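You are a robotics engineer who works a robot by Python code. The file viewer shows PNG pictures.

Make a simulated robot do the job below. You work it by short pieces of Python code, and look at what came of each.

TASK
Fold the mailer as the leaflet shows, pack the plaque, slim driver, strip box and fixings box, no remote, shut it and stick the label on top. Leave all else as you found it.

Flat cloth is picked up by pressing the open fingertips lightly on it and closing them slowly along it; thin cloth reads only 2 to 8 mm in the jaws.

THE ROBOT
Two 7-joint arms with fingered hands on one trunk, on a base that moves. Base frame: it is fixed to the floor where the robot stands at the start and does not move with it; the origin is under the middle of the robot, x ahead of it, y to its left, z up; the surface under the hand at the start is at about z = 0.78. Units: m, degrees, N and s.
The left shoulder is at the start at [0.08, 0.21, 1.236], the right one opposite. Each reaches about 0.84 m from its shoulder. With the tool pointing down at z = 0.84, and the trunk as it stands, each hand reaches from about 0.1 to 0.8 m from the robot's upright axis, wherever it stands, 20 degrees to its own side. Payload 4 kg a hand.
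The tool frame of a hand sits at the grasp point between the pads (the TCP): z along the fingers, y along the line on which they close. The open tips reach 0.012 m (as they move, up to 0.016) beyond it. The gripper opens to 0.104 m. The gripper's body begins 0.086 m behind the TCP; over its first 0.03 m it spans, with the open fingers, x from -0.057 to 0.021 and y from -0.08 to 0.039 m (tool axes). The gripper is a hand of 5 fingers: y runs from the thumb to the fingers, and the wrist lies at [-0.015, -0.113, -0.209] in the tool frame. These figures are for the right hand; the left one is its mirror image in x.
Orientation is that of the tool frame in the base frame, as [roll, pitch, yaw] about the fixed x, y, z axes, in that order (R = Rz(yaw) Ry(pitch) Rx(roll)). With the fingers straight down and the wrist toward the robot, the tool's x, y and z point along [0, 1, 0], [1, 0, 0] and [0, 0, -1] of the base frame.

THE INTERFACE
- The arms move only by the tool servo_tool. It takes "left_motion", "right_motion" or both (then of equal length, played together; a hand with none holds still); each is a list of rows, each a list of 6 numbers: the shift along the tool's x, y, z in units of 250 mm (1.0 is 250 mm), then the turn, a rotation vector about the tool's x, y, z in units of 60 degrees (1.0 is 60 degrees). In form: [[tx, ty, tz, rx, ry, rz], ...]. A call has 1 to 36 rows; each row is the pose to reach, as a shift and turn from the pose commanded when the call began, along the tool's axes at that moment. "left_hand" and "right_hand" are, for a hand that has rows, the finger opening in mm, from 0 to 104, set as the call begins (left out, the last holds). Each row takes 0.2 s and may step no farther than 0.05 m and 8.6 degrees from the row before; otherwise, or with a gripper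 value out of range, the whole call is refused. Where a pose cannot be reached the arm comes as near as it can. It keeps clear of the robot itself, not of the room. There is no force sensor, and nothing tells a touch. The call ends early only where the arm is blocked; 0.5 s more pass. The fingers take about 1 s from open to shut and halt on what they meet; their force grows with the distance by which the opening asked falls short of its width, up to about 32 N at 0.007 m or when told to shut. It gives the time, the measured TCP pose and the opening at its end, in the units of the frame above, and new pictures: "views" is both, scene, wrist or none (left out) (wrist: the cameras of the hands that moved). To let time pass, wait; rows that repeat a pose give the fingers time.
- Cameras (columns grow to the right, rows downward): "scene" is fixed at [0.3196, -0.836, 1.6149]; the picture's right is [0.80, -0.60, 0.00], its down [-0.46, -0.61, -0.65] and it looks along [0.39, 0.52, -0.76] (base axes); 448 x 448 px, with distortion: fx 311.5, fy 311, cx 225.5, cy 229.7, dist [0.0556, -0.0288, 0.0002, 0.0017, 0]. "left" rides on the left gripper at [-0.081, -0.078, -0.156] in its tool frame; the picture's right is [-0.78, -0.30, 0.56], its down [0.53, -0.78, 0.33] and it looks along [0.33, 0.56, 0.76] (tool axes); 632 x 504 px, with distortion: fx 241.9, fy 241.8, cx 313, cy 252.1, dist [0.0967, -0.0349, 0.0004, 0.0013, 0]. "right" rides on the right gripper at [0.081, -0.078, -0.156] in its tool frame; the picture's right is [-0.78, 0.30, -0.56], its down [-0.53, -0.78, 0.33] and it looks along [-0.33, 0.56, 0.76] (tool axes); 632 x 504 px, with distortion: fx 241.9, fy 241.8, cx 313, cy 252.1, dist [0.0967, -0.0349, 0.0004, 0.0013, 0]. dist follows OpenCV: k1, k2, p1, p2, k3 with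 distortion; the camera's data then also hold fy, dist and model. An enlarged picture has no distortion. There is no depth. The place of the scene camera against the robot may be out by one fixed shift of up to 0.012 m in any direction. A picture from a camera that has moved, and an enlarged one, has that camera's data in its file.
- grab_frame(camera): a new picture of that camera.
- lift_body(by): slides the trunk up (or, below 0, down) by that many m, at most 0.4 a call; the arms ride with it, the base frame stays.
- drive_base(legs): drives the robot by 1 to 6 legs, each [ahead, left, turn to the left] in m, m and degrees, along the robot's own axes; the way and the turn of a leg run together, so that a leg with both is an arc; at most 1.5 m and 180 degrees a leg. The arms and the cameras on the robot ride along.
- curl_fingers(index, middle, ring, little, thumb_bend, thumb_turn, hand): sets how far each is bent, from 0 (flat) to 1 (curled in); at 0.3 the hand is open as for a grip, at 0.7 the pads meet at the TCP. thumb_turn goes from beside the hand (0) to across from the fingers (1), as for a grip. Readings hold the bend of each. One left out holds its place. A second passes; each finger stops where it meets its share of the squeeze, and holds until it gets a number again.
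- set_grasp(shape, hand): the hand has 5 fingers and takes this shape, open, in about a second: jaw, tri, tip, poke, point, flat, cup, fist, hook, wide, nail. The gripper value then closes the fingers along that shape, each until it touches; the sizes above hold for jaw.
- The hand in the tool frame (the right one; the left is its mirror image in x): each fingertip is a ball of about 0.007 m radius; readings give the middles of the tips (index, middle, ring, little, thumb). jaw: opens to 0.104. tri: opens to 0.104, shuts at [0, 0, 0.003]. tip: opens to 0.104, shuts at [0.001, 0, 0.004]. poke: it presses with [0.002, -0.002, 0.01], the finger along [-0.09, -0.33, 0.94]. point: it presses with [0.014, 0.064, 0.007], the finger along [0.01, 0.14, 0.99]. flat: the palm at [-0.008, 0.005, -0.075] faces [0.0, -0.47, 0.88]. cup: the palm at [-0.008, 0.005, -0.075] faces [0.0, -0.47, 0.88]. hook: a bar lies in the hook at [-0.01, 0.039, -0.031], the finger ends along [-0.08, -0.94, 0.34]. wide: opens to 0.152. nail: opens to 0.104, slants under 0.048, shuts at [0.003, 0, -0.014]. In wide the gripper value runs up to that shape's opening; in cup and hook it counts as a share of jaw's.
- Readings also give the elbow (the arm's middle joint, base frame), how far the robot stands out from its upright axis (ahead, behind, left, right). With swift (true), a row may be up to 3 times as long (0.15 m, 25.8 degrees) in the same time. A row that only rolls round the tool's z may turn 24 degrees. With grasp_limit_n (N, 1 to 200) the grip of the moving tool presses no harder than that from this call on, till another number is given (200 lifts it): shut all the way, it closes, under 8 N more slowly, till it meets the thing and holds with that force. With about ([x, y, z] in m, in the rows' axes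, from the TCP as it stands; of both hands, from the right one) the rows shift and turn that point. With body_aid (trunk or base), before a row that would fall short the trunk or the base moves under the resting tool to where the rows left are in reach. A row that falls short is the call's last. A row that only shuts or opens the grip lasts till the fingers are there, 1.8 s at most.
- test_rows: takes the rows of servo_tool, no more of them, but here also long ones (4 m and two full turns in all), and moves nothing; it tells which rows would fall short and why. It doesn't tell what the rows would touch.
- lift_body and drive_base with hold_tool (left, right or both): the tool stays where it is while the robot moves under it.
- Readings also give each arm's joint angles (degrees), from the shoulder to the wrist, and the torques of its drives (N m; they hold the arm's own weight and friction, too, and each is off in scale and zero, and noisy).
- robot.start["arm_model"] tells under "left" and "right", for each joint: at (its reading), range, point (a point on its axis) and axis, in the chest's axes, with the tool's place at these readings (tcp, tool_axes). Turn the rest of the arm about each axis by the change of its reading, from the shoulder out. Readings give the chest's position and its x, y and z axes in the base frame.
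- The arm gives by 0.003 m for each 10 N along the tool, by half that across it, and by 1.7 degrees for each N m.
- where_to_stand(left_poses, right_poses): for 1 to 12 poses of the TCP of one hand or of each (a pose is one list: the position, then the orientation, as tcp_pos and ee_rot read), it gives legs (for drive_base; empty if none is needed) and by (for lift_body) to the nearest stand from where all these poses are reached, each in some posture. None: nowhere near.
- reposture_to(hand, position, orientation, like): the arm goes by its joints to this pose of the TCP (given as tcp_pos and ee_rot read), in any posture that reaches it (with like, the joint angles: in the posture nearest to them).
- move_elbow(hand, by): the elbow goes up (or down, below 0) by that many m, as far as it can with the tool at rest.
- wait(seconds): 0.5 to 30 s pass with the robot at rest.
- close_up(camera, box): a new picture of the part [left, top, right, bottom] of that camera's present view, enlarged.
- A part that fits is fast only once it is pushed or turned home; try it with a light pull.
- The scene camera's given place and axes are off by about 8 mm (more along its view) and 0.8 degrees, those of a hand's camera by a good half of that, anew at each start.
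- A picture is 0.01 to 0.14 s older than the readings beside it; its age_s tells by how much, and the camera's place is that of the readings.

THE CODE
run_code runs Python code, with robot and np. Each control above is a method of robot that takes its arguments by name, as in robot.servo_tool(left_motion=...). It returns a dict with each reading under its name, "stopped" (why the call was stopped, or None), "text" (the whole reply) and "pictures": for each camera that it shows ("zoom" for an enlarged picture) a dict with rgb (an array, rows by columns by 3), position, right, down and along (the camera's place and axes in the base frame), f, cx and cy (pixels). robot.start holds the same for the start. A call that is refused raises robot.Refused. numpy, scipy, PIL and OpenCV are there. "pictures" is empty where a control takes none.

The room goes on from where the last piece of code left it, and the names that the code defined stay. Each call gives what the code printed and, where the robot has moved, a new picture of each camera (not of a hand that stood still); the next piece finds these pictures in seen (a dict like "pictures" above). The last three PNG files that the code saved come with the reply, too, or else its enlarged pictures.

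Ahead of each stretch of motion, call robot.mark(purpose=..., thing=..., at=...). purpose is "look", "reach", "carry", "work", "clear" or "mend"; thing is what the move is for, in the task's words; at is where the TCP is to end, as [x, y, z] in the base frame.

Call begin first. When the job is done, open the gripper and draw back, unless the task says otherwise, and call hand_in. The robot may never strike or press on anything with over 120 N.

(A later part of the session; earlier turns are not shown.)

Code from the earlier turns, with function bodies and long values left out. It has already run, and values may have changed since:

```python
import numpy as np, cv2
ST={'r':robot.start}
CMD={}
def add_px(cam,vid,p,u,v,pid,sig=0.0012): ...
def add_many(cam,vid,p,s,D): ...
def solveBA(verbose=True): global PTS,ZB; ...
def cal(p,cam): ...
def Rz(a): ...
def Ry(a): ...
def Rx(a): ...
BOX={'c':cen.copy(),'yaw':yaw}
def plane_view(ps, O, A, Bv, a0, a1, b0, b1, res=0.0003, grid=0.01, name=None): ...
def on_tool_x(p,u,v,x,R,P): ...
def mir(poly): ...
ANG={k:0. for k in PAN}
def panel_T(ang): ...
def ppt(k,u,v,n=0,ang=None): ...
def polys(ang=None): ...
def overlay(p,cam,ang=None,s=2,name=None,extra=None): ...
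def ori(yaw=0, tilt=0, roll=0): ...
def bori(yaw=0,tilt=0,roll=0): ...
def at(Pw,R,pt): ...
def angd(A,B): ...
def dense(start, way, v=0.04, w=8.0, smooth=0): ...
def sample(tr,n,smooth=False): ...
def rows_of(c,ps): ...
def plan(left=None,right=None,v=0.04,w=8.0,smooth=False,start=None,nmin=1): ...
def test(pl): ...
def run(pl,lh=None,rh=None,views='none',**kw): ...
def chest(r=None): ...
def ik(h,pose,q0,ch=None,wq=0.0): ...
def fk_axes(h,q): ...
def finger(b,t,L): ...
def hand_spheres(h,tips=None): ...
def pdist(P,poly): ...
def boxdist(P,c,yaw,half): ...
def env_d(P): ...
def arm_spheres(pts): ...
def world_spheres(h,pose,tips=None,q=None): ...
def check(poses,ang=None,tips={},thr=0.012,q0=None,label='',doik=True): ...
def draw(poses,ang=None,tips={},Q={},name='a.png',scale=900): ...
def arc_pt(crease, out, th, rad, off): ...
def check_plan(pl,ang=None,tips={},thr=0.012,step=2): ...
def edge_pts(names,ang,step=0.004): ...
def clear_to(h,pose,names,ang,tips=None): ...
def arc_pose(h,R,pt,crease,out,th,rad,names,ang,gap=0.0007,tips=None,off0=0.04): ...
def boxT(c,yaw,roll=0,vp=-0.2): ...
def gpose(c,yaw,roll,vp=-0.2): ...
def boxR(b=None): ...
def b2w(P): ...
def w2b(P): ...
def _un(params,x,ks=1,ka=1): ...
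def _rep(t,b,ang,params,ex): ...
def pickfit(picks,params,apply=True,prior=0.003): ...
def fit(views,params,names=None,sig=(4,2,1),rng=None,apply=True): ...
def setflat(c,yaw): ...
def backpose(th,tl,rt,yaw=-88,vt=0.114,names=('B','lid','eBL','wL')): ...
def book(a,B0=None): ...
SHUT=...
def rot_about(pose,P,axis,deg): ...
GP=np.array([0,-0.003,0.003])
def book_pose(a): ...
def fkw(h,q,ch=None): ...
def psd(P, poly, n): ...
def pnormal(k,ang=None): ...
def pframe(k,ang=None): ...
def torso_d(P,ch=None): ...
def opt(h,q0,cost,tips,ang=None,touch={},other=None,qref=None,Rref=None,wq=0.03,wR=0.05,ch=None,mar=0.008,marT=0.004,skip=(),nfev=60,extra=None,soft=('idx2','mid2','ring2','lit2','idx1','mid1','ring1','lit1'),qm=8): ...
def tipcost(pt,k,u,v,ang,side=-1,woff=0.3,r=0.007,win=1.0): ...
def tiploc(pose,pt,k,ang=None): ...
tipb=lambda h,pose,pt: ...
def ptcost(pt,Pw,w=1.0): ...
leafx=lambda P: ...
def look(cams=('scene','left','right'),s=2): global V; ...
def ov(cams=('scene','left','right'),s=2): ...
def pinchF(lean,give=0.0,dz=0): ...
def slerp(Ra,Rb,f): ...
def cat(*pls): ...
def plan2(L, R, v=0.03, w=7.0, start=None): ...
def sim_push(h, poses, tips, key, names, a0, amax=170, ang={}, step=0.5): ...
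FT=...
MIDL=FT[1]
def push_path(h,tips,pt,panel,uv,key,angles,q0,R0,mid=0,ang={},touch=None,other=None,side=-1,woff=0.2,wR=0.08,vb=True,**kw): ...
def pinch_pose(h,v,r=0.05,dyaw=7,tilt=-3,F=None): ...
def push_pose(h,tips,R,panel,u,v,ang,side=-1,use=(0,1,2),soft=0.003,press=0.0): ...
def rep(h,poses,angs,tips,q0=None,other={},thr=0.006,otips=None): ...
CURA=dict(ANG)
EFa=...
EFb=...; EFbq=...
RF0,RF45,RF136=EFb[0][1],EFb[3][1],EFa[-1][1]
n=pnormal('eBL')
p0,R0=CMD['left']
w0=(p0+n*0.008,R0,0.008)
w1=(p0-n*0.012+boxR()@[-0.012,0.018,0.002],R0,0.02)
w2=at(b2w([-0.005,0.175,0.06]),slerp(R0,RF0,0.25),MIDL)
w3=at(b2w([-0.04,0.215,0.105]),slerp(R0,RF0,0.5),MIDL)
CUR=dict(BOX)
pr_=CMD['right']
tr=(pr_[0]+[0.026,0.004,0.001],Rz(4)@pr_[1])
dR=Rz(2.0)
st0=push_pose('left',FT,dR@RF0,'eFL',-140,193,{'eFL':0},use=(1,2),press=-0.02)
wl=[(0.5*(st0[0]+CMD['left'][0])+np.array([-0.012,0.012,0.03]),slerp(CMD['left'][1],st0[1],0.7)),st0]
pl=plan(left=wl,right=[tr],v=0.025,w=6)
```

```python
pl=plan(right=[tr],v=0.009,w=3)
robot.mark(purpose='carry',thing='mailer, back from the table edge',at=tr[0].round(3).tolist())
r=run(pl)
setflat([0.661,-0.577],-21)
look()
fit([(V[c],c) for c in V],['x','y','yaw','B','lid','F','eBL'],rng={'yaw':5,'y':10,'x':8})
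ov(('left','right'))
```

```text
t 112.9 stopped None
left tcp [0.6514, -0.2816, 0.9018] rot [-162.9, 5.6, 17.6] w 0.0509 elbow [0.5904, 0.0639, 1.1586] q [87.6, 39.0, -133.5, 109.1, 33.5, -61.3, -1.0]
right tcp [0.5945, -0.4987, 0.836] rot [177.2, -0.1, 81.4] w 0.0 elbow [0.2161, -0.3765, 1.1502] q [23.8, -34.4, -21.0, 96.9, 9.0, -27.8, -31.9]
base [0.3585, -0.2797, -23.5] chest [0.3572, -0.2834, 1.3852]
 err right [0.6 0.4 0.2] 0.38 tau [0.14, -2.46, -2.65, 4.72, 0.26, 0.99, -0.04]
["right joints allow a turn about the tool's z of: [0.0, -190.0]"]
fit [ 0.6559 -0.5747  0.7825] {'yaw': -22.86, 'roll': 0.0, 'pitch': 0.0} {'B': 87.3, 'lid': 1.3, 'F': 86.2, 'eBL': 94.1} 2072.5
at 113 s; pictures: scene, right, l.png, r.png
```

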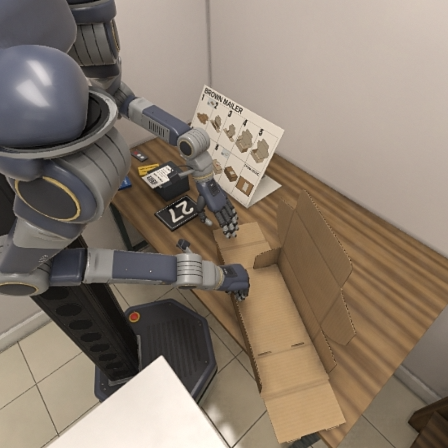

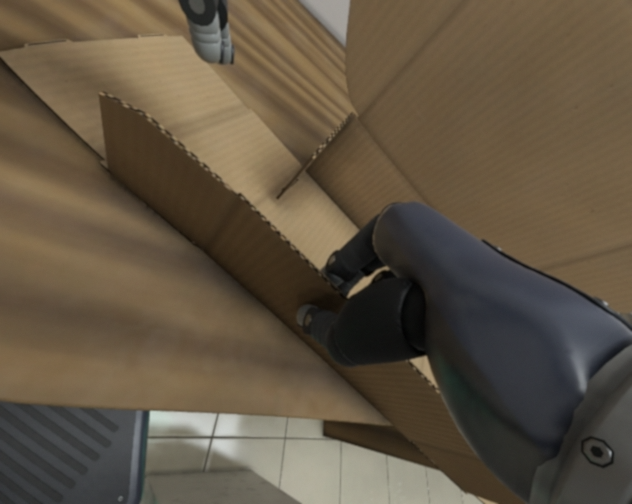

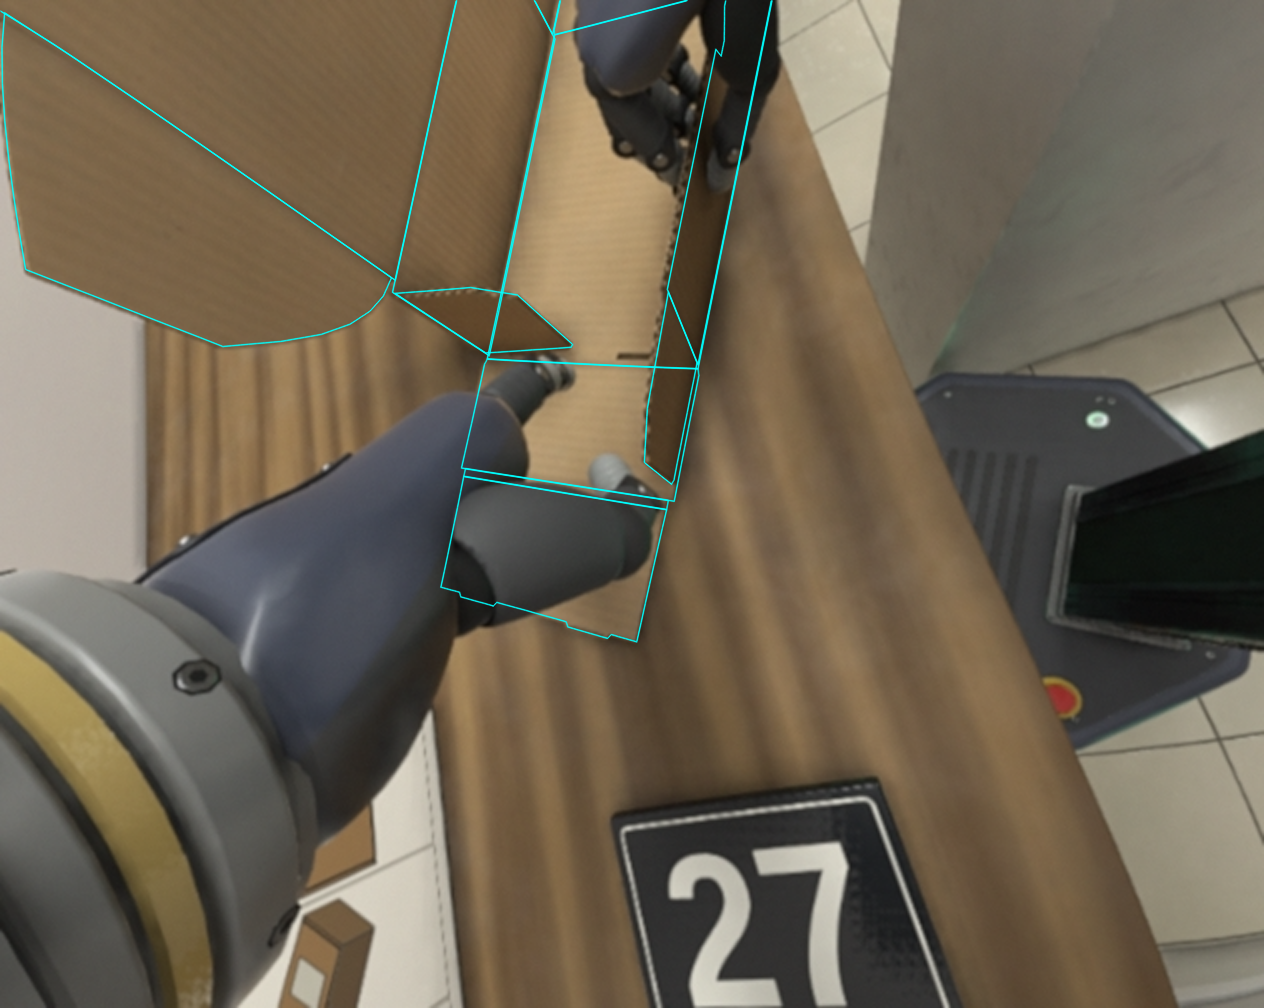

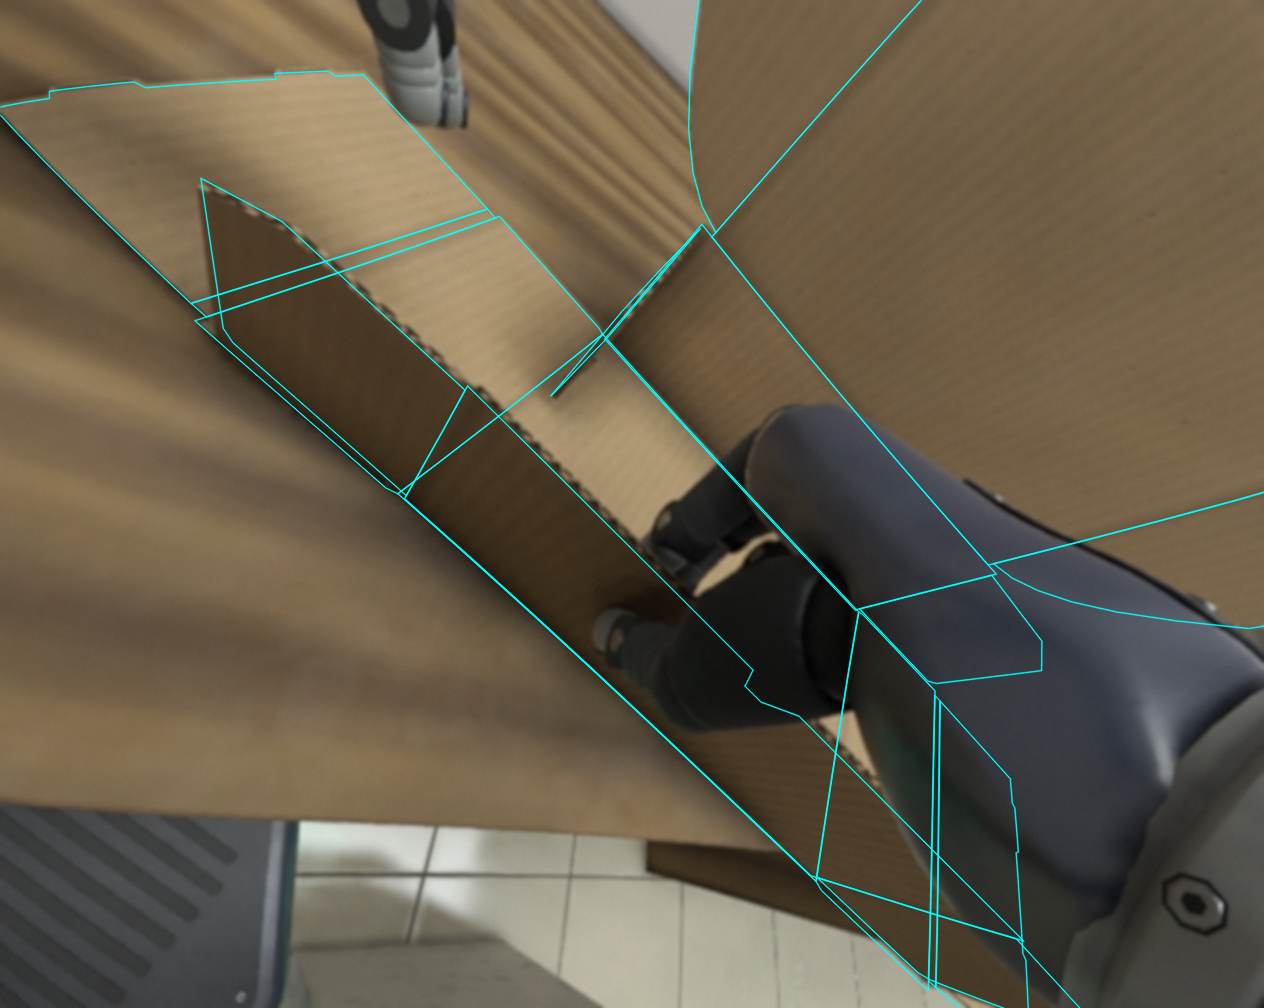

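```python
hr=pinch_pose('right',-0.025,dyaw=6);qr,e,_=ik('right',hr,ST['r']['right_joint angles']);O=world_spheres('right',hr,SHUT,qr)[0]
def pushcost(tips,panel,u,v,ang,use=(0,1,2),side=-1,press=0.0):
    def c(p,R,q): return (p-push_pose(None,tips,R,panel,u,v,ang,side,use,press=press)[0])*1000
    return c
q,st0,c=opt('left',EFbq[1],pushcost(FT,'eFL',-138,196,{'eFL':0},use=(1,2),press=-0.012),FT,{'eFL':0},other=O,Rref=EFb[1][1],qm=14,wR=0.06)
print(c,q.round(),[tiploc(st0,FT[i],'eFL').round().tolist() for i in range(5)])
w1=at(b2w([-0.10,0.205,0.112]),slerp(CMD['left'][1],st0[1],0.6),MIDL)
w2=(st0[0]+boxR()@[-0.003,0.004,0.035],slerp(CMD['left'][1],st0[1],0.9))
print(tipb('left',CMD['left'],MIDL))
pl=plan(left=[w1,w2,st0],right=[(CMD['right'][0],CMD['right'][1]),hr],v=0.025,w=7)
pl['right']=[CMD['right']]*2+plan(right=[hr],v=1,w=100,nmin=len(pl['left'])-2)['right']
print(len(pl['left']),len(pl['right']))
check_plan(pl,None,{'left':FT},0.012,1);t=test(pl)
```

```text
0.011447245747172818 [  66.   39. -133.  102.   40.  -68.   16.] [[-151.0, 167.0, -53.0], [-135.0, 176.0, -35.0], [-138.0, 196.0, -20.0], [-155.0, 221.0, -9.0], [-192.0, 208.0, -86.0]]
[-0.042  0.192  0.105]
6 6
0 l q[87, 40, -133, 111, 35, -66, 0] el[0.59, 0.06, 1.16]; r q[24, -34, -21, 97, 9, -28, -32] el[0.21, -0.38, 1.15]; r.th1-F -2; LR idx2-palm 109
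1 l q[87, 40, -134, 114, 36, -71, 3] el[0.59, 0.07, 1.17]; r q[24, -34, -21, 97, 9, -28, -32] el[0.21, -0.38, 1.15]; r.th1-F -2; LR palm-cam 111
2 l q[86, 39, -135, 115, 36, -75, 5] el[0.59, 0.06, 1.16]; r q[25, -33, -20, 97, 9, -30, -31] el[0.22, -0.38, 1.15]; r.th1-F -2; LR palm-cam 110
3 l q[84, 35, -135, 112, 34, -78, 7] el[0.59, 0.04, 1.15]; r q[26, -33, -18, 98, 9, -33, -31] el[0.22, -0.38, 1.14]; r.th1-F -1; LR palm-cam 103
4 l q[82, 33, -136, 108, 33, -78, 7] el[0.59, 0.03, 1.14]; r q[27, -32, -16, 99, 9, -35, -30] el[0.23, -0.38, 1.14]; r.ring2-F -2; LR palm-cam 110
5 l q[81, 31, -135, 102, 33, -76, 6] el[0.59, 0.02, 1.13]; l.lit2-eFL 5; r q[28, -31, -15, 99, 9, -38, -30] el[0.23, -0.38, 1.14]; r.ring2-F -4; LR cam-cam 116
every row is in reach
left fingertips at the last pose, as now bent (base frame): [[0.59, -0.365, 0.843], [0.61, -0.364, 0.828], [0.631, -0.352, 0.832], [0.651, -0.333, 0.849], [0.574, -0.314, 0.88]]
right fingertips at the last pose, as now bent (base frame): [[0.571, -0.56, 0.83], [0.565, -0.575, 0.833], [0.556, -0.59, 0.836], [0.556, -0.604, 0.847], [0.558, -0.561, 0.833]]
at 113 s; pictures: scene
```

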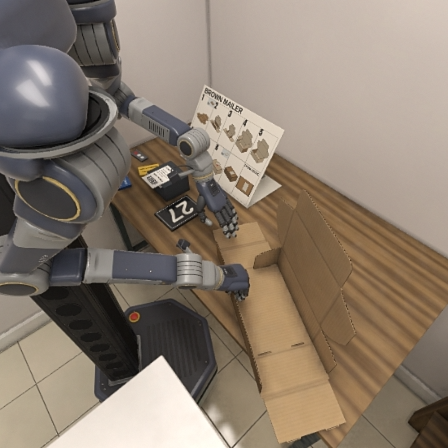

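```python
robot.mark(purpose='reach',thing='mailer left front ear; new hold on the front wall',at=st0[0].round(3).tolist())
r=run(pl,rh=30)
r=run({'right':[CMD['right']]},rh=0,grasp_limit_n=25)
print(r['right_fingertips'])
look()
fit([(V[c],c) for c in V],['x','y','yaw','B','lid','F','eBL'],rng={'yaw':3,'y':6,'x':6})
ov(('left','right'))
print([tiploc(CMD['left'],FT[i],'eFL').round().tolist() for i in range(5)])
```

```text
t 114.6 stopped None
left tcp [0.5772, -0.2719, 0.8728] rot [-146.1, 11.9, 19.4] w 0.0516 elbow [0.5964, 0.0215, 1.1366] q [80.0, 30.9, -135.2, 102.3, 33.2, -75.2, 6.7]
right tcp [0.5649, -0.5639, 0.8355] rot [-176.9, -0.2, 73.3] w 0.0305 elbow [0.2279, -0.3768, 1.1391] q [25.8, -31.1, -13.1, 99.3, 10.4, -37.8, -29.9]
base [0.3585, -0.2797, -23.5] chest [0.3572, -0.2839, 1.385]
 err left [ 1.7 -0.8 -0. ] 0.04 tau [0.0, 1.59, 1.62, 4.78, 0.32, 0.2, 0.0]
 err right [-1.5 -0.1  1. ] 0.28 tau [0.56, -1.25, -1.83, 4.74, 0.23, 0.92, 0.01]
["left joints allow a turn about the tool's z of: [180.0, -80.0]", "right joints allow a turn about the tool's z of: [0.0, -190.0]"]
t 116.1 stopped None
left tcp [0.5772, -0.2716, 0.873] rot [-146.3, 11.9, 19.5] w 0.0508 elbow [0.5951, 0.0218, 1.1352] q [80.1, 31.1, -135.3, 102.4, 33.2, -75.0, 6.8]
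right tcp [0.565, -0.5635, 0.8355] rot [-176.9, -0.1, 73.3] w 0.0 elbow [0.2279, -0.3768, 1.1391] q [25.8, -31.2, -13.2, 99.3, 10.2, -37.7, -29.9]
base [0.3585, -0.2798, -23.5] chest [0.3571, -0.2837, 1.385]
 err right [-1.4  0.3  1. ] 0.21 tau [-0.27, -1.5, -1.68, 4.86, 0.32, 0.86, -0.02]
["right joints allow a turn about the tool's z of: [0.0, -190.0]"]
[[0.0094, 0.0048, 0.0041], [-0.0109, 0.0043, 0.0031], [-0.028, 0.0019, 0.0005], [-0.0419, 0.002, -0.0124], [0.0027, -0.0085, 0.0027]]
fit [ 0.6556 -0.573   0.7825] {'yaw': -22.69, 'roll': 0.0, 'pitch': 0.0} {'B': 88.1, 'lid': 1.0, 'F': 87.8, 'eBL': 94.8} 1896.0
[[-149.0, 166.0, -54.0], [-134.0, 174.0, -35.0], [-137.0, 195.0, -20.0], [-155.0, 220.0, -9.0], [-190.0, 207.0, -87.0]]
at 116 s; pictures: scene, right, left, l.png, r.png
```

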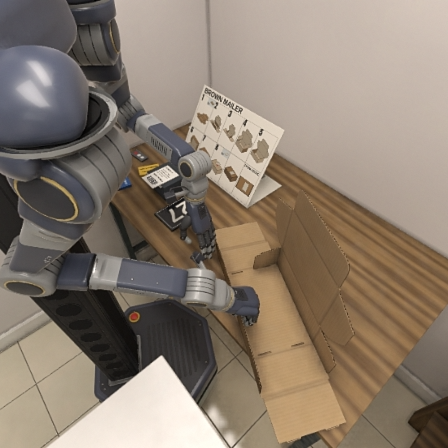

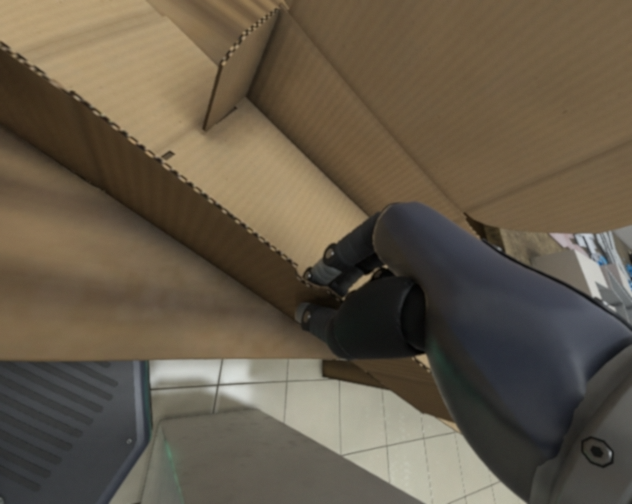

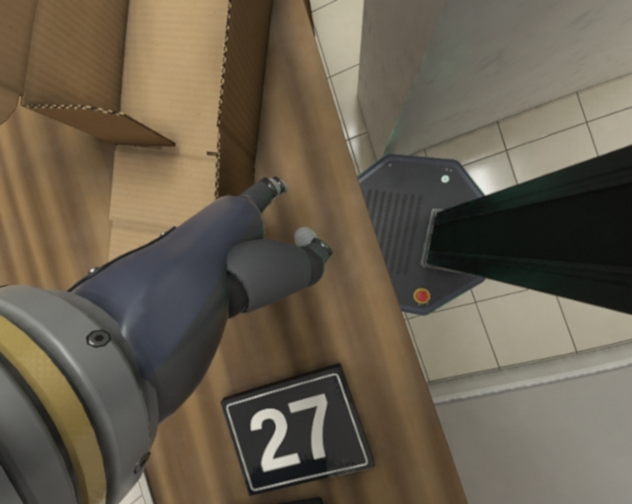

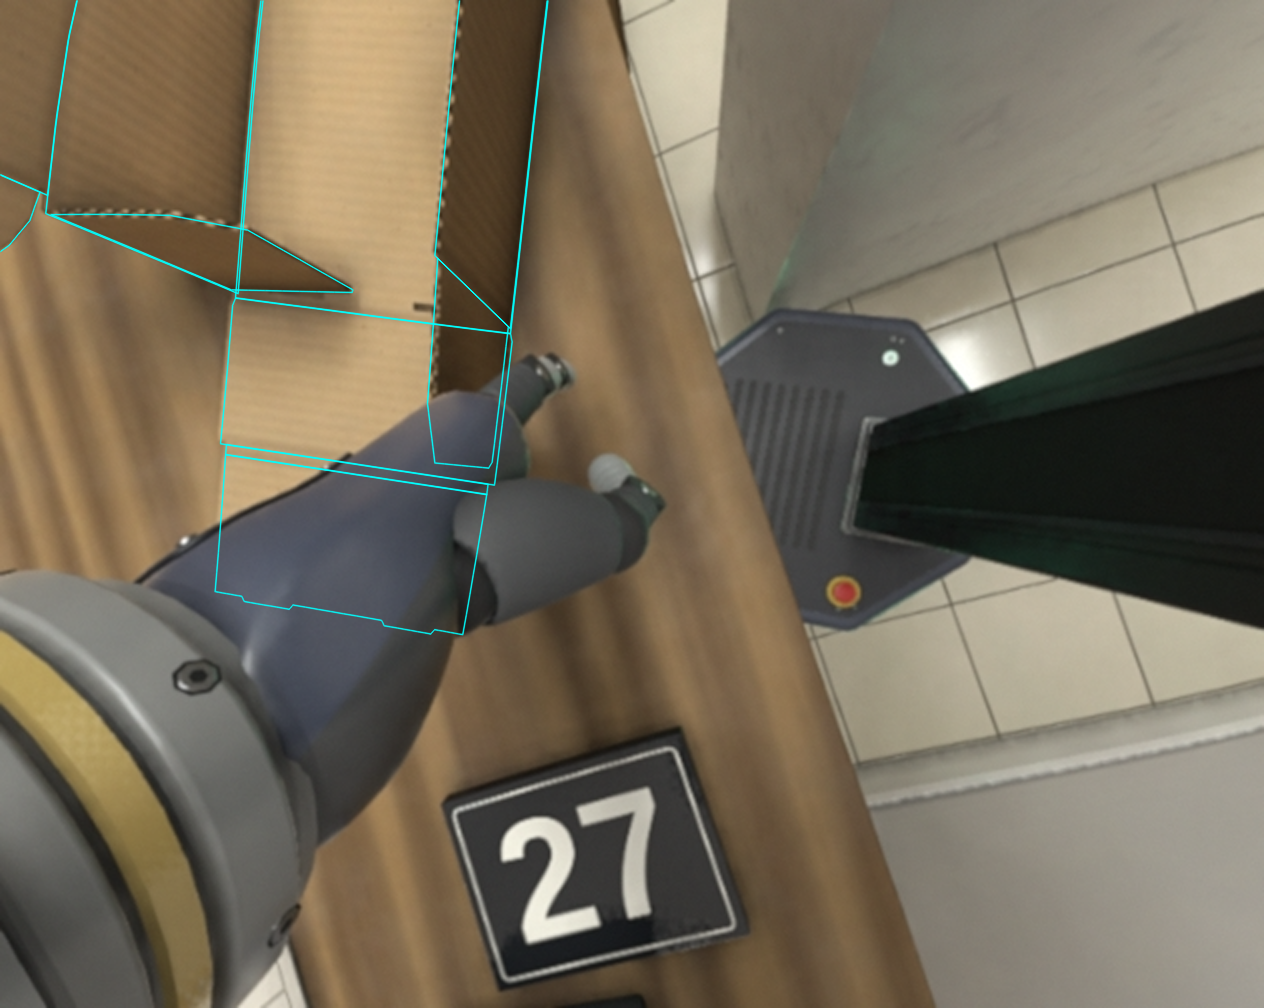

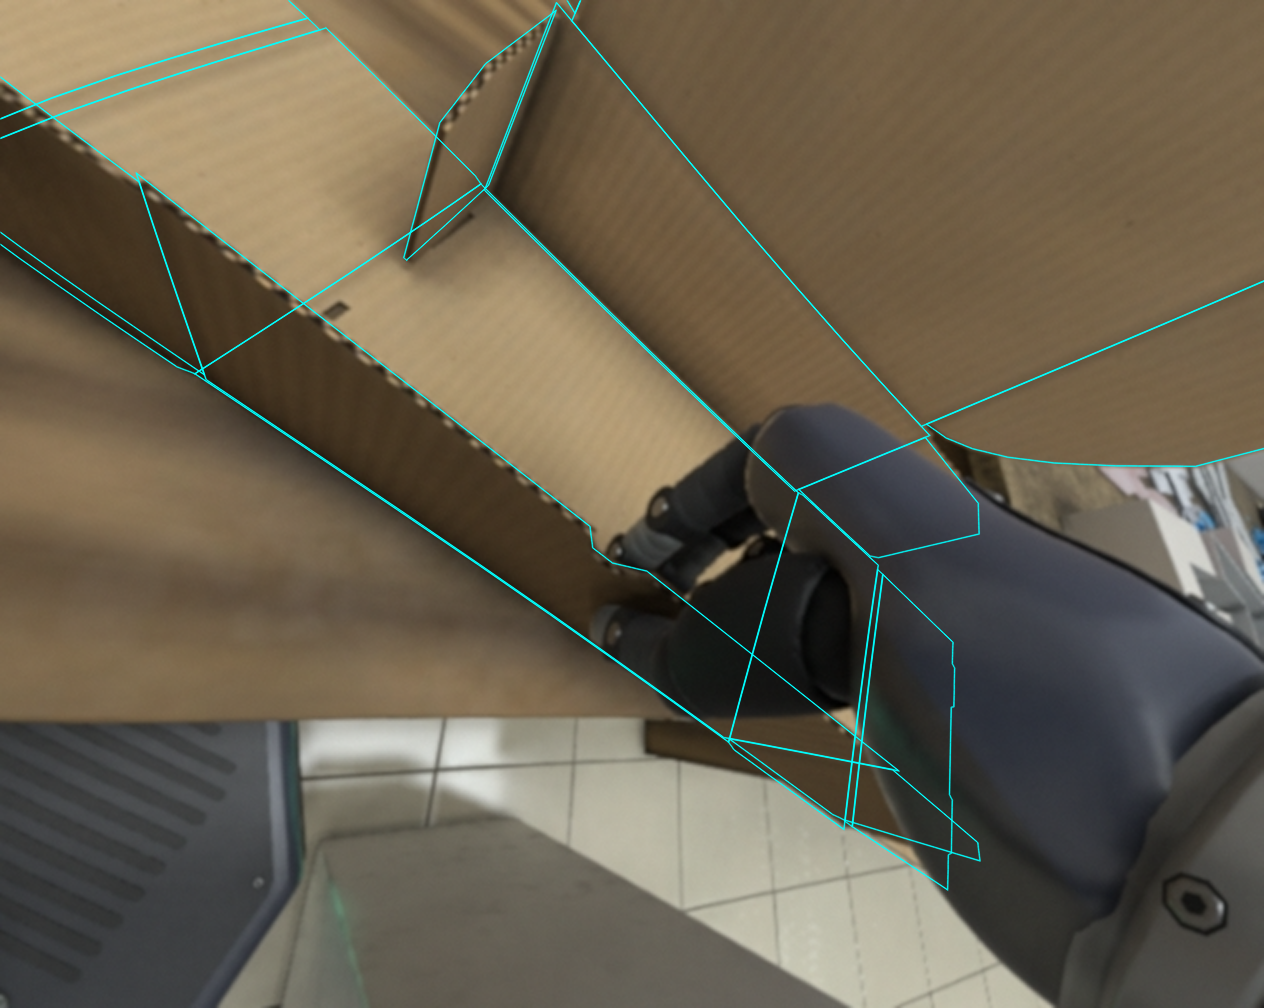

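```python
HR0=CMD['right']
def hold(dyaw=0,dz=0,base=None,h='right'):
    b=base or HR0;return at(b[0]+b[1]@GP-[0,0,dz],Rz(dyaw)@b[1],GP)
PH=[3,15,30,45,60,75]
Rs=[slerp(CMD['left'][1],RF45,min(1,a/50)) for a in PH]
L=[push_pose('left',FT,R,'eFL',-134,np.interp(a,[0,75],[197,192]),{'eFL':a},use=(0,1,2),press=np.interp(a,[0,20],[0,0.005])) for R,a in zip(Rs,PH)]
R_=[hold(y,0.003) for y in (0.5,3,4,4,3.5,3)]
rep('left',L,[{'eFL':a} for a in PH],FT,thr=0.006)
for p,a in zip(L,PH): print(a,[tiploc(p,FT[i],'eFL',{'eFL':a}).round().tolist() for i in range(4)])
pl=plan2(L,R_,v=0.014,w=6);print(len(pl['left']));t=test(pl)
```

```text
[3] l q[80, 30, -131, 100, 34, -76, 2] el[0.59, 0.02, 1.13]; l.ring1-eFL -2
[15] l q[79, 30, -129, 99, 34, -74, -2] el[0.59, 0.02, 1.13]; l.ring1-eFL -4
[30] l q[77, 30, -126, 97, 35, -72, -8] el[0.59, 0.01, 1.13]; l.ring2-eFL -4
[45] l q[76, 29, -122, 95, 35, -70, -13] el[0.6, 0.01, 1.13]; l.mid2-eFL -3
[60] l q[72, 27, -117, 93, 35, -70, -17] el[0.6, -0.0, 1.12]; l.mid2-eFL -3
[75] l q[66, 24, -109, 89, 34, -72, -18] el[0.6, -0.02, 1.11]; l.mid2-eFL -4
3 [[-146.0, 167.0, -40.0], [-131.0, 176.0, -22.0], [-134.0, 197.0, -8.0], [-151.0, 222.0, 2.0]]
15 [[-145.0, 162.0, -32.0], [-131.0, 174.0, -15.0], [-134.0, 197.0, -5.0], [-151.0, 224.0, 0.0]]
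30 [[-144.0, 159.0, -23.0], [-131.0, 175.0, -8.0], [-135.0, 199.0, -4.0], [-152.0, 227.0, -5.0]]
45 [[-145.0, 165.0, -16.0], [-132.0, 184.0, -4.0], [-136.0, 209.0, -4.0], [-153.0, 235.0, -13.0]]
60 [[-145.0, 172.0, -11.0], [-133.0, 193.0, -4.0], [-137.0, 217.0, -11.0], [-154.0, 240.0, -25.0]]
75 [[-142.0, 178.0, -5.0], [-130.0, 200.0, -4.0], [-134.0, 221.0, -17.0], [-151.0, 240.0, -37.0]]
9
every row is in reach
left fingertips at the last pose, as now bent (base frame): [[0.672, -0.42, 0.84], [0.693, -0.424, 0.827], [0.716, -0.415, 0.832], [0.737, -0.397, 0.849], [0.661, -0.362, 0.868]]
right fingertips at the last pose, as now bent (base frame): [[0.573, -0.556, 0.828], [0.568, -0.575, 0.829], [0.562, -0.591, 0.831], [0.559, -0.605, 0.844], [0.559, -0.56, 0.829]]
at 116 s; pictures: scene
```

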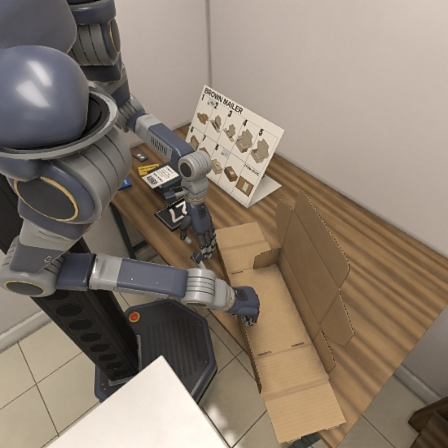

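```python
robot.mark(purpose='work',thing='mailer left front ear',at=L[-1][0].round(3).tolist())
r=run(pl)
ANG.update(eFL=68)
look()
fit([(V[c],c) for c in V],['x','y','yaw','B','F','eBL','eFL'],rng={'yaw':8,'y':8,'x':10,'eFL':25,'F':8})
ov(('left','right'))
print(np.array(r['left_fingertips']).round(3).tolist())
print([tiploc(CMD['left'],FT[i],'eFL').round().tolist() for i in range(5)])
```

```text
t 118.4 stopped None
left tcp [0.6714, -0.3228, 0.8531] rot [-155.3, 7.5, 8.4] w 0.0508 elbow [0.6084, -0.0183, 1.1237] q [63.6, 27.0, -110.8, 89.4, 35.9, -69.9, -14.9]
right tcp [0.566, -0.563, 0.8336] rot [-177.2, 0.0, 76.4] w 0.0 elbow [0.23, -0.3864, 1.1344] q [24.6, -30.3, -11.9, 98.9, 13.6, -38.8, -34.4]
base [0.3585, -0.2797, -23.5] chest [0.3571, -0.2837, 1.3847]
 err left [-0.1 -1.2 -2. ] 0.36 tau [-0.59, 1.78, 1.96, 4.3, 0.44, 0.52, -0.01]
 err right [-0.5  0.6  2.1] 0.33 tau [-0.93, -1.73, -0.68, 3.1, 0.21, 0.06, -0.11]
["left joints allow a turn about the tool's z of: [150.0, -150.0]", "right joints allow a turn about the tool's z of: [0.0, -170.0]"]
fit [ 0.6555 -0.5789  0.7825] {'yaw': -25.25, 'roll': 0.0, 'pitch': 0.0} {'B': 89.0, 'F': 87.0, 'eBL': 94.5, 'eFL': 74.7} 1873.4
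[[-0.013, 0.096, -0.025], [0.012, 0.106, -0.021], [0.033, 0.105, -0.034], [0.054, 0.076, -0.036], [-0.018, 0.031, -0.026]]
[[-142.0, 171.0, -10.0], [-129.0, 192.0, -10.0], [-133.0, 214.0, -24.0], [-150.0, 231.0, -44.0], [-174.0, 151.0, -65.0]]
at 118 s; pictures: scene, right, left, l.png, r.png
```

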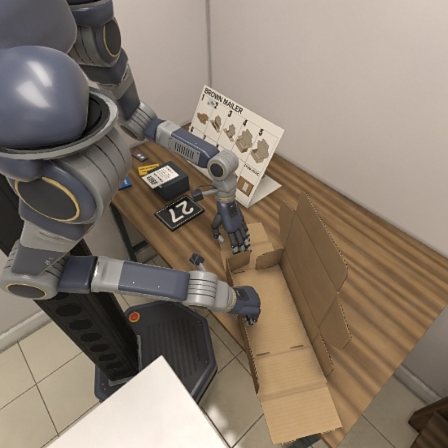

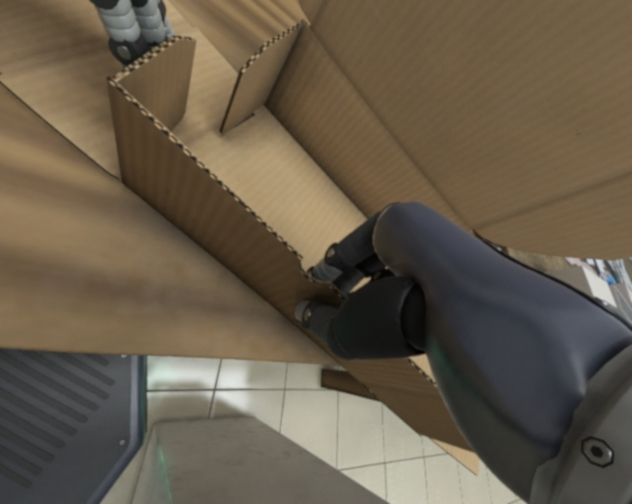

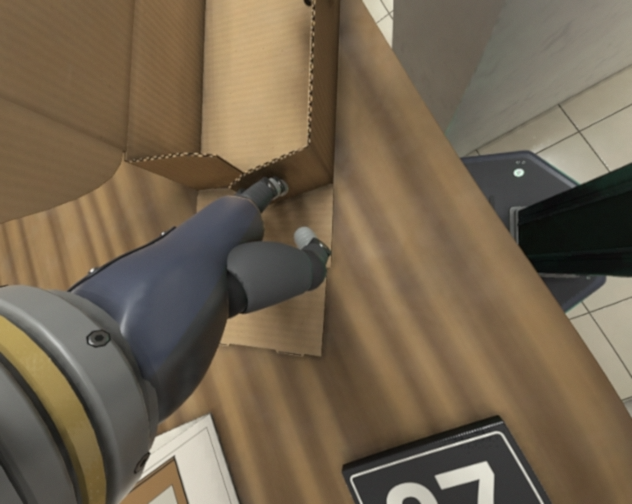

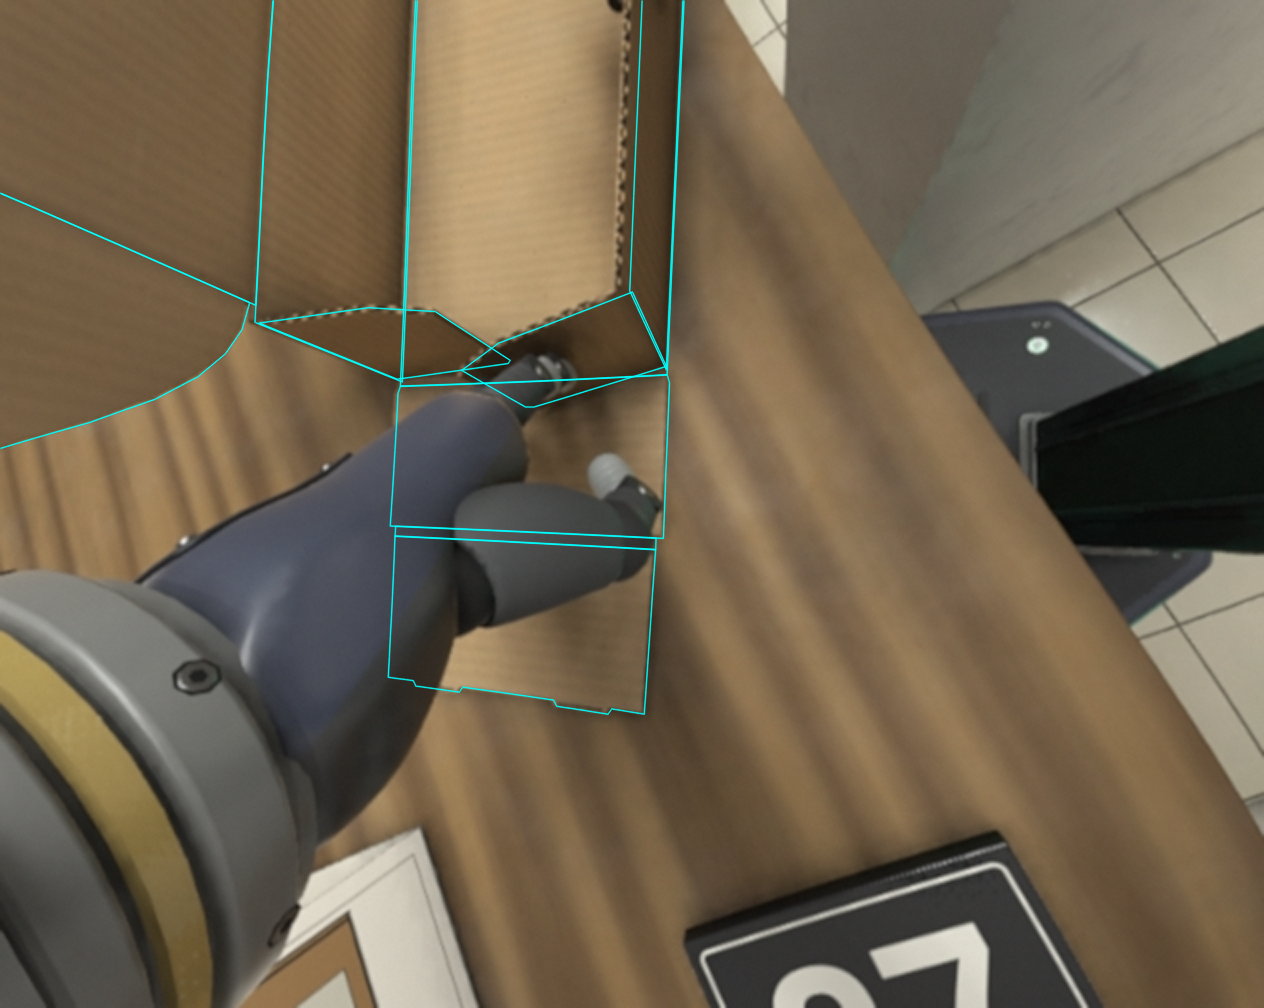

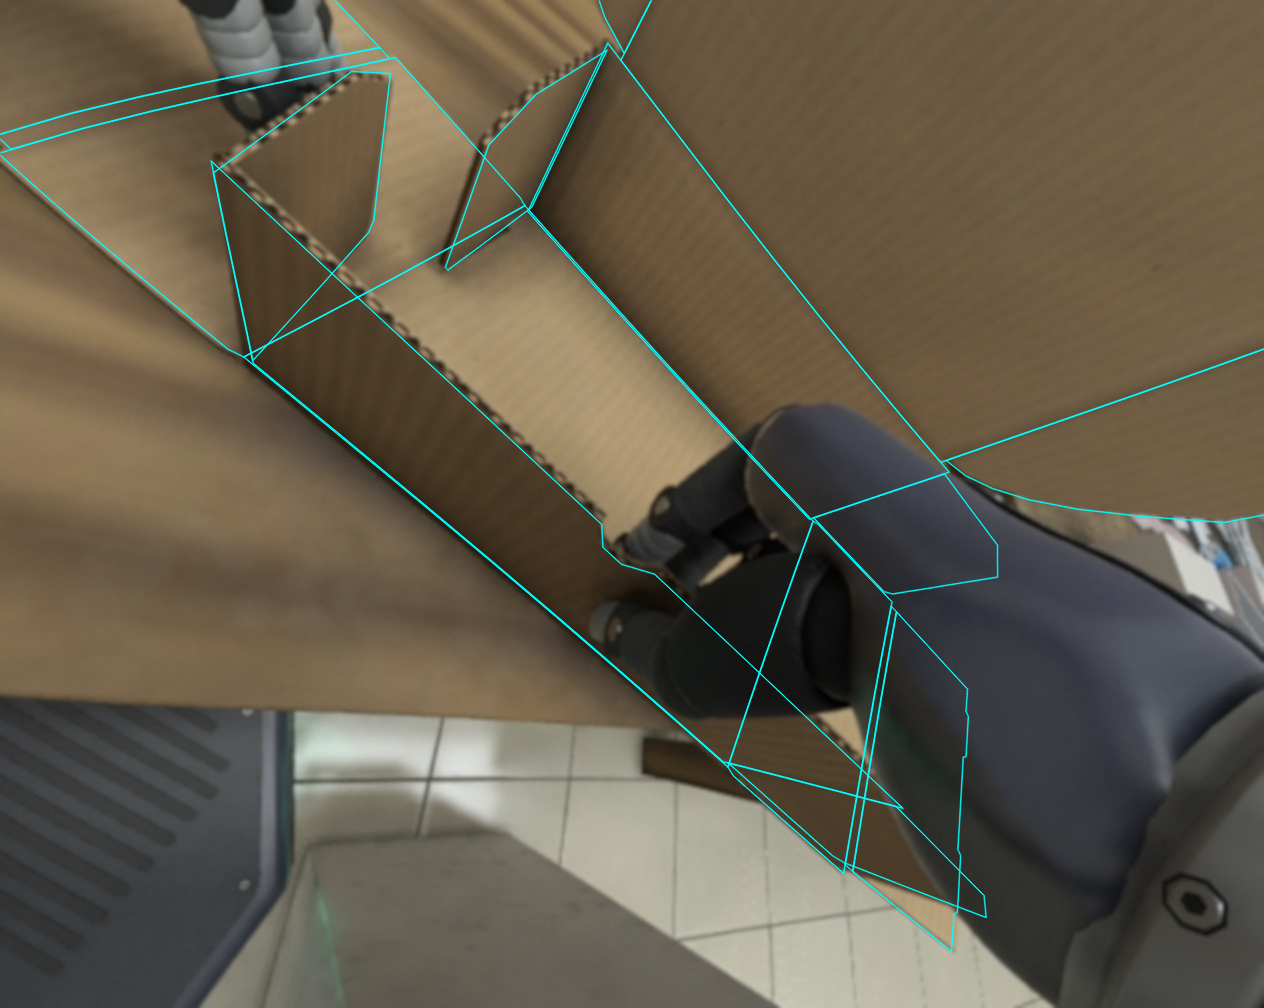

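```python
ANG['F']=88.5
PH=[88,102,115,128]
Rs=[slerp(CMD['left'][1],Rz(-2.5)@RF136,(a-75)/53) for a in PH]
L=[push_pose('left',FT,R,'eFL',-140,np.interp(a,[75,128],[184,186]),{'eFL':a},use=(0,1),press=np.interp(a,[75,128],[0.001,0.004])) for R,a in zip(Rs,PH)]
R_=[hold(y,0.003) for y in (2.5,2,1.5,1)]
rep('left',L,[{'eFL':a} for a in PH],FT,thr=0.008,other={'right':CMD['right']})
for p,a in zip(L,PH): print(a,[tiploc(p,FT[i],'eFL',{'eFL':a}).round().tolist() for i in range(4)])
pl=plan2(L,R_,v=0.012,w=6);print(len(pl['left']));t=test(pl)
r=run(pl)
ANG.update(eFL=122)
look()
fit([(V[c],c) for c in V],['x','y','yaw','B','F','eBL','eFL'],rng={'yaw':4,'y':6,'x':6,'eFL':20,'F':8})
ov(('left','right'))
```

```text
[88] l q[60, 26, -105, 86, 39, -68, -18] el[0.61, -0.03, 1.12]; l.idx2-eFL -0; r q[25, -30, -13, 98, 12, -39, -33] el[0.23, -0.38, 1.13]; r.idx2-F -3; LR cam-cam 126
[102] l q[59, 24, -103, 83, 41, -66, -20] el[0.61, -0.03, 1.11]; l.idx2-eFL -1; r q[25, -30, -13, 98, 12, -39, -33] el[0.23, -0.38, 1.13]; r.idx2-F -3; LR cam-cam 121
[115] l q[60, 23, -104, 82, 42, -63, -21] el[0.6, -0.04, 1.11]; l.idx2-eFL -2; l.ring2-eBL 6; r q[25, -30, -13, 98, 12, -39, -33] el[0.23, -0.38, 1.13]; r.idx2-F -3; LR idx2-idx0 115
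[128] l q[63, 21, -106, 82, 44, -61, -22] el[0.59, -0.04, 1.11]; l.idx2-eFL -2; l.ring2-eBL 4; r q[25, -30, -13, 98, 12, -39, -33] el[0.23, -0.38, 1.13]; r.idx2-F -3; LR idx2-idx1 102
88 [[-143.0, 180.0, -7.0], [-130.0, 202.0, -11.0], [-134.0, 218.0, -30.0], [-149.0, 230.0, -55.0]]
102 [[-141.0, 184.0, -6.0], [-128.0, 204.0, -15.0], [-130.0, 215.0, -38.0], [-144.0, 220.0, -66.0]]
115 [[-140.0, 185.0, -5.0], [-127.0, 203.0, -18.0], [-128.0, 208.0, -43.0], [-141.0, 206.0, -72.0]]
128 [[-140.0, 186.0, -4.0], [-127.0, 200.0, -21.0], [-127.0, 199.0, -46.0], [-138.0, 190.0, -74.0]]
6
every row is in reach
left fingertips at the last pose, as now bent (base frame): [[0.661, -0.471, 0.837], [0.684, -0.477, 0.825], [0.705, -0.47, 0.828], [0.725, -0.443, 0.836], [0.648, -0.41, 0.856]]
right fingertips at the last pose, as now bent (base frame): [[0.574, -0.558, 0.827], [0.566, -0.576, 0.829], [0.559, -0.59, 0.832], [0.557, -0.605, 0.844], [0.56, -0.56, 0.829]]
t 120.9 stopped None
left tcp [0.6542, -0.3705, 0.8339] rot [-164.8, 15.0, 10.5] w 0.0531 elbow [0.5896, -0.0358, 1.1086] q [63.6, 21.4, -107.5, 81.9, 43.6, -60.0, -21.5]
right tcp [0.5656, -0.5629, 0.8335] rot [-177.4, 0.2, 74.1] w 0.0 elbow [0.23, -0.3802, 1.1408] q [26.3, -31.0, -13.3, 99.0, 11.4, -37.5, -32.0]
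base [0.3585, -0.2798, -23.5] chest [0.3571, -0.2834, 1.3847]
 err left [ 0.1  1.  -1.3] 0.24 tau [-1.16, 1.74, 1.35, 4.79, 0.87, 0.15, -0.08]
 err right [-0.9  0.8  2. ] 0.45 tau [0.0, -1.84, -0.97, 3.29, 0.11, 0.39, -0.02]
["left joints allow a turn about the tool's z of: [120.0, -140.0]", "right joints allow a turn about the tool's z of: [0.0, -180.0]"]
fit [ 0.6548 -0.5786  0.7825] {'yaw': -25.22, 'roll': 0.0, 'pitch': 0.0} {'B': 89.0, 'F': 88.1, 'eBL': 95.3, 'eFL': 130.2} 1712.6
at 121 s; pictures: scene, left, l.png, r.png
```

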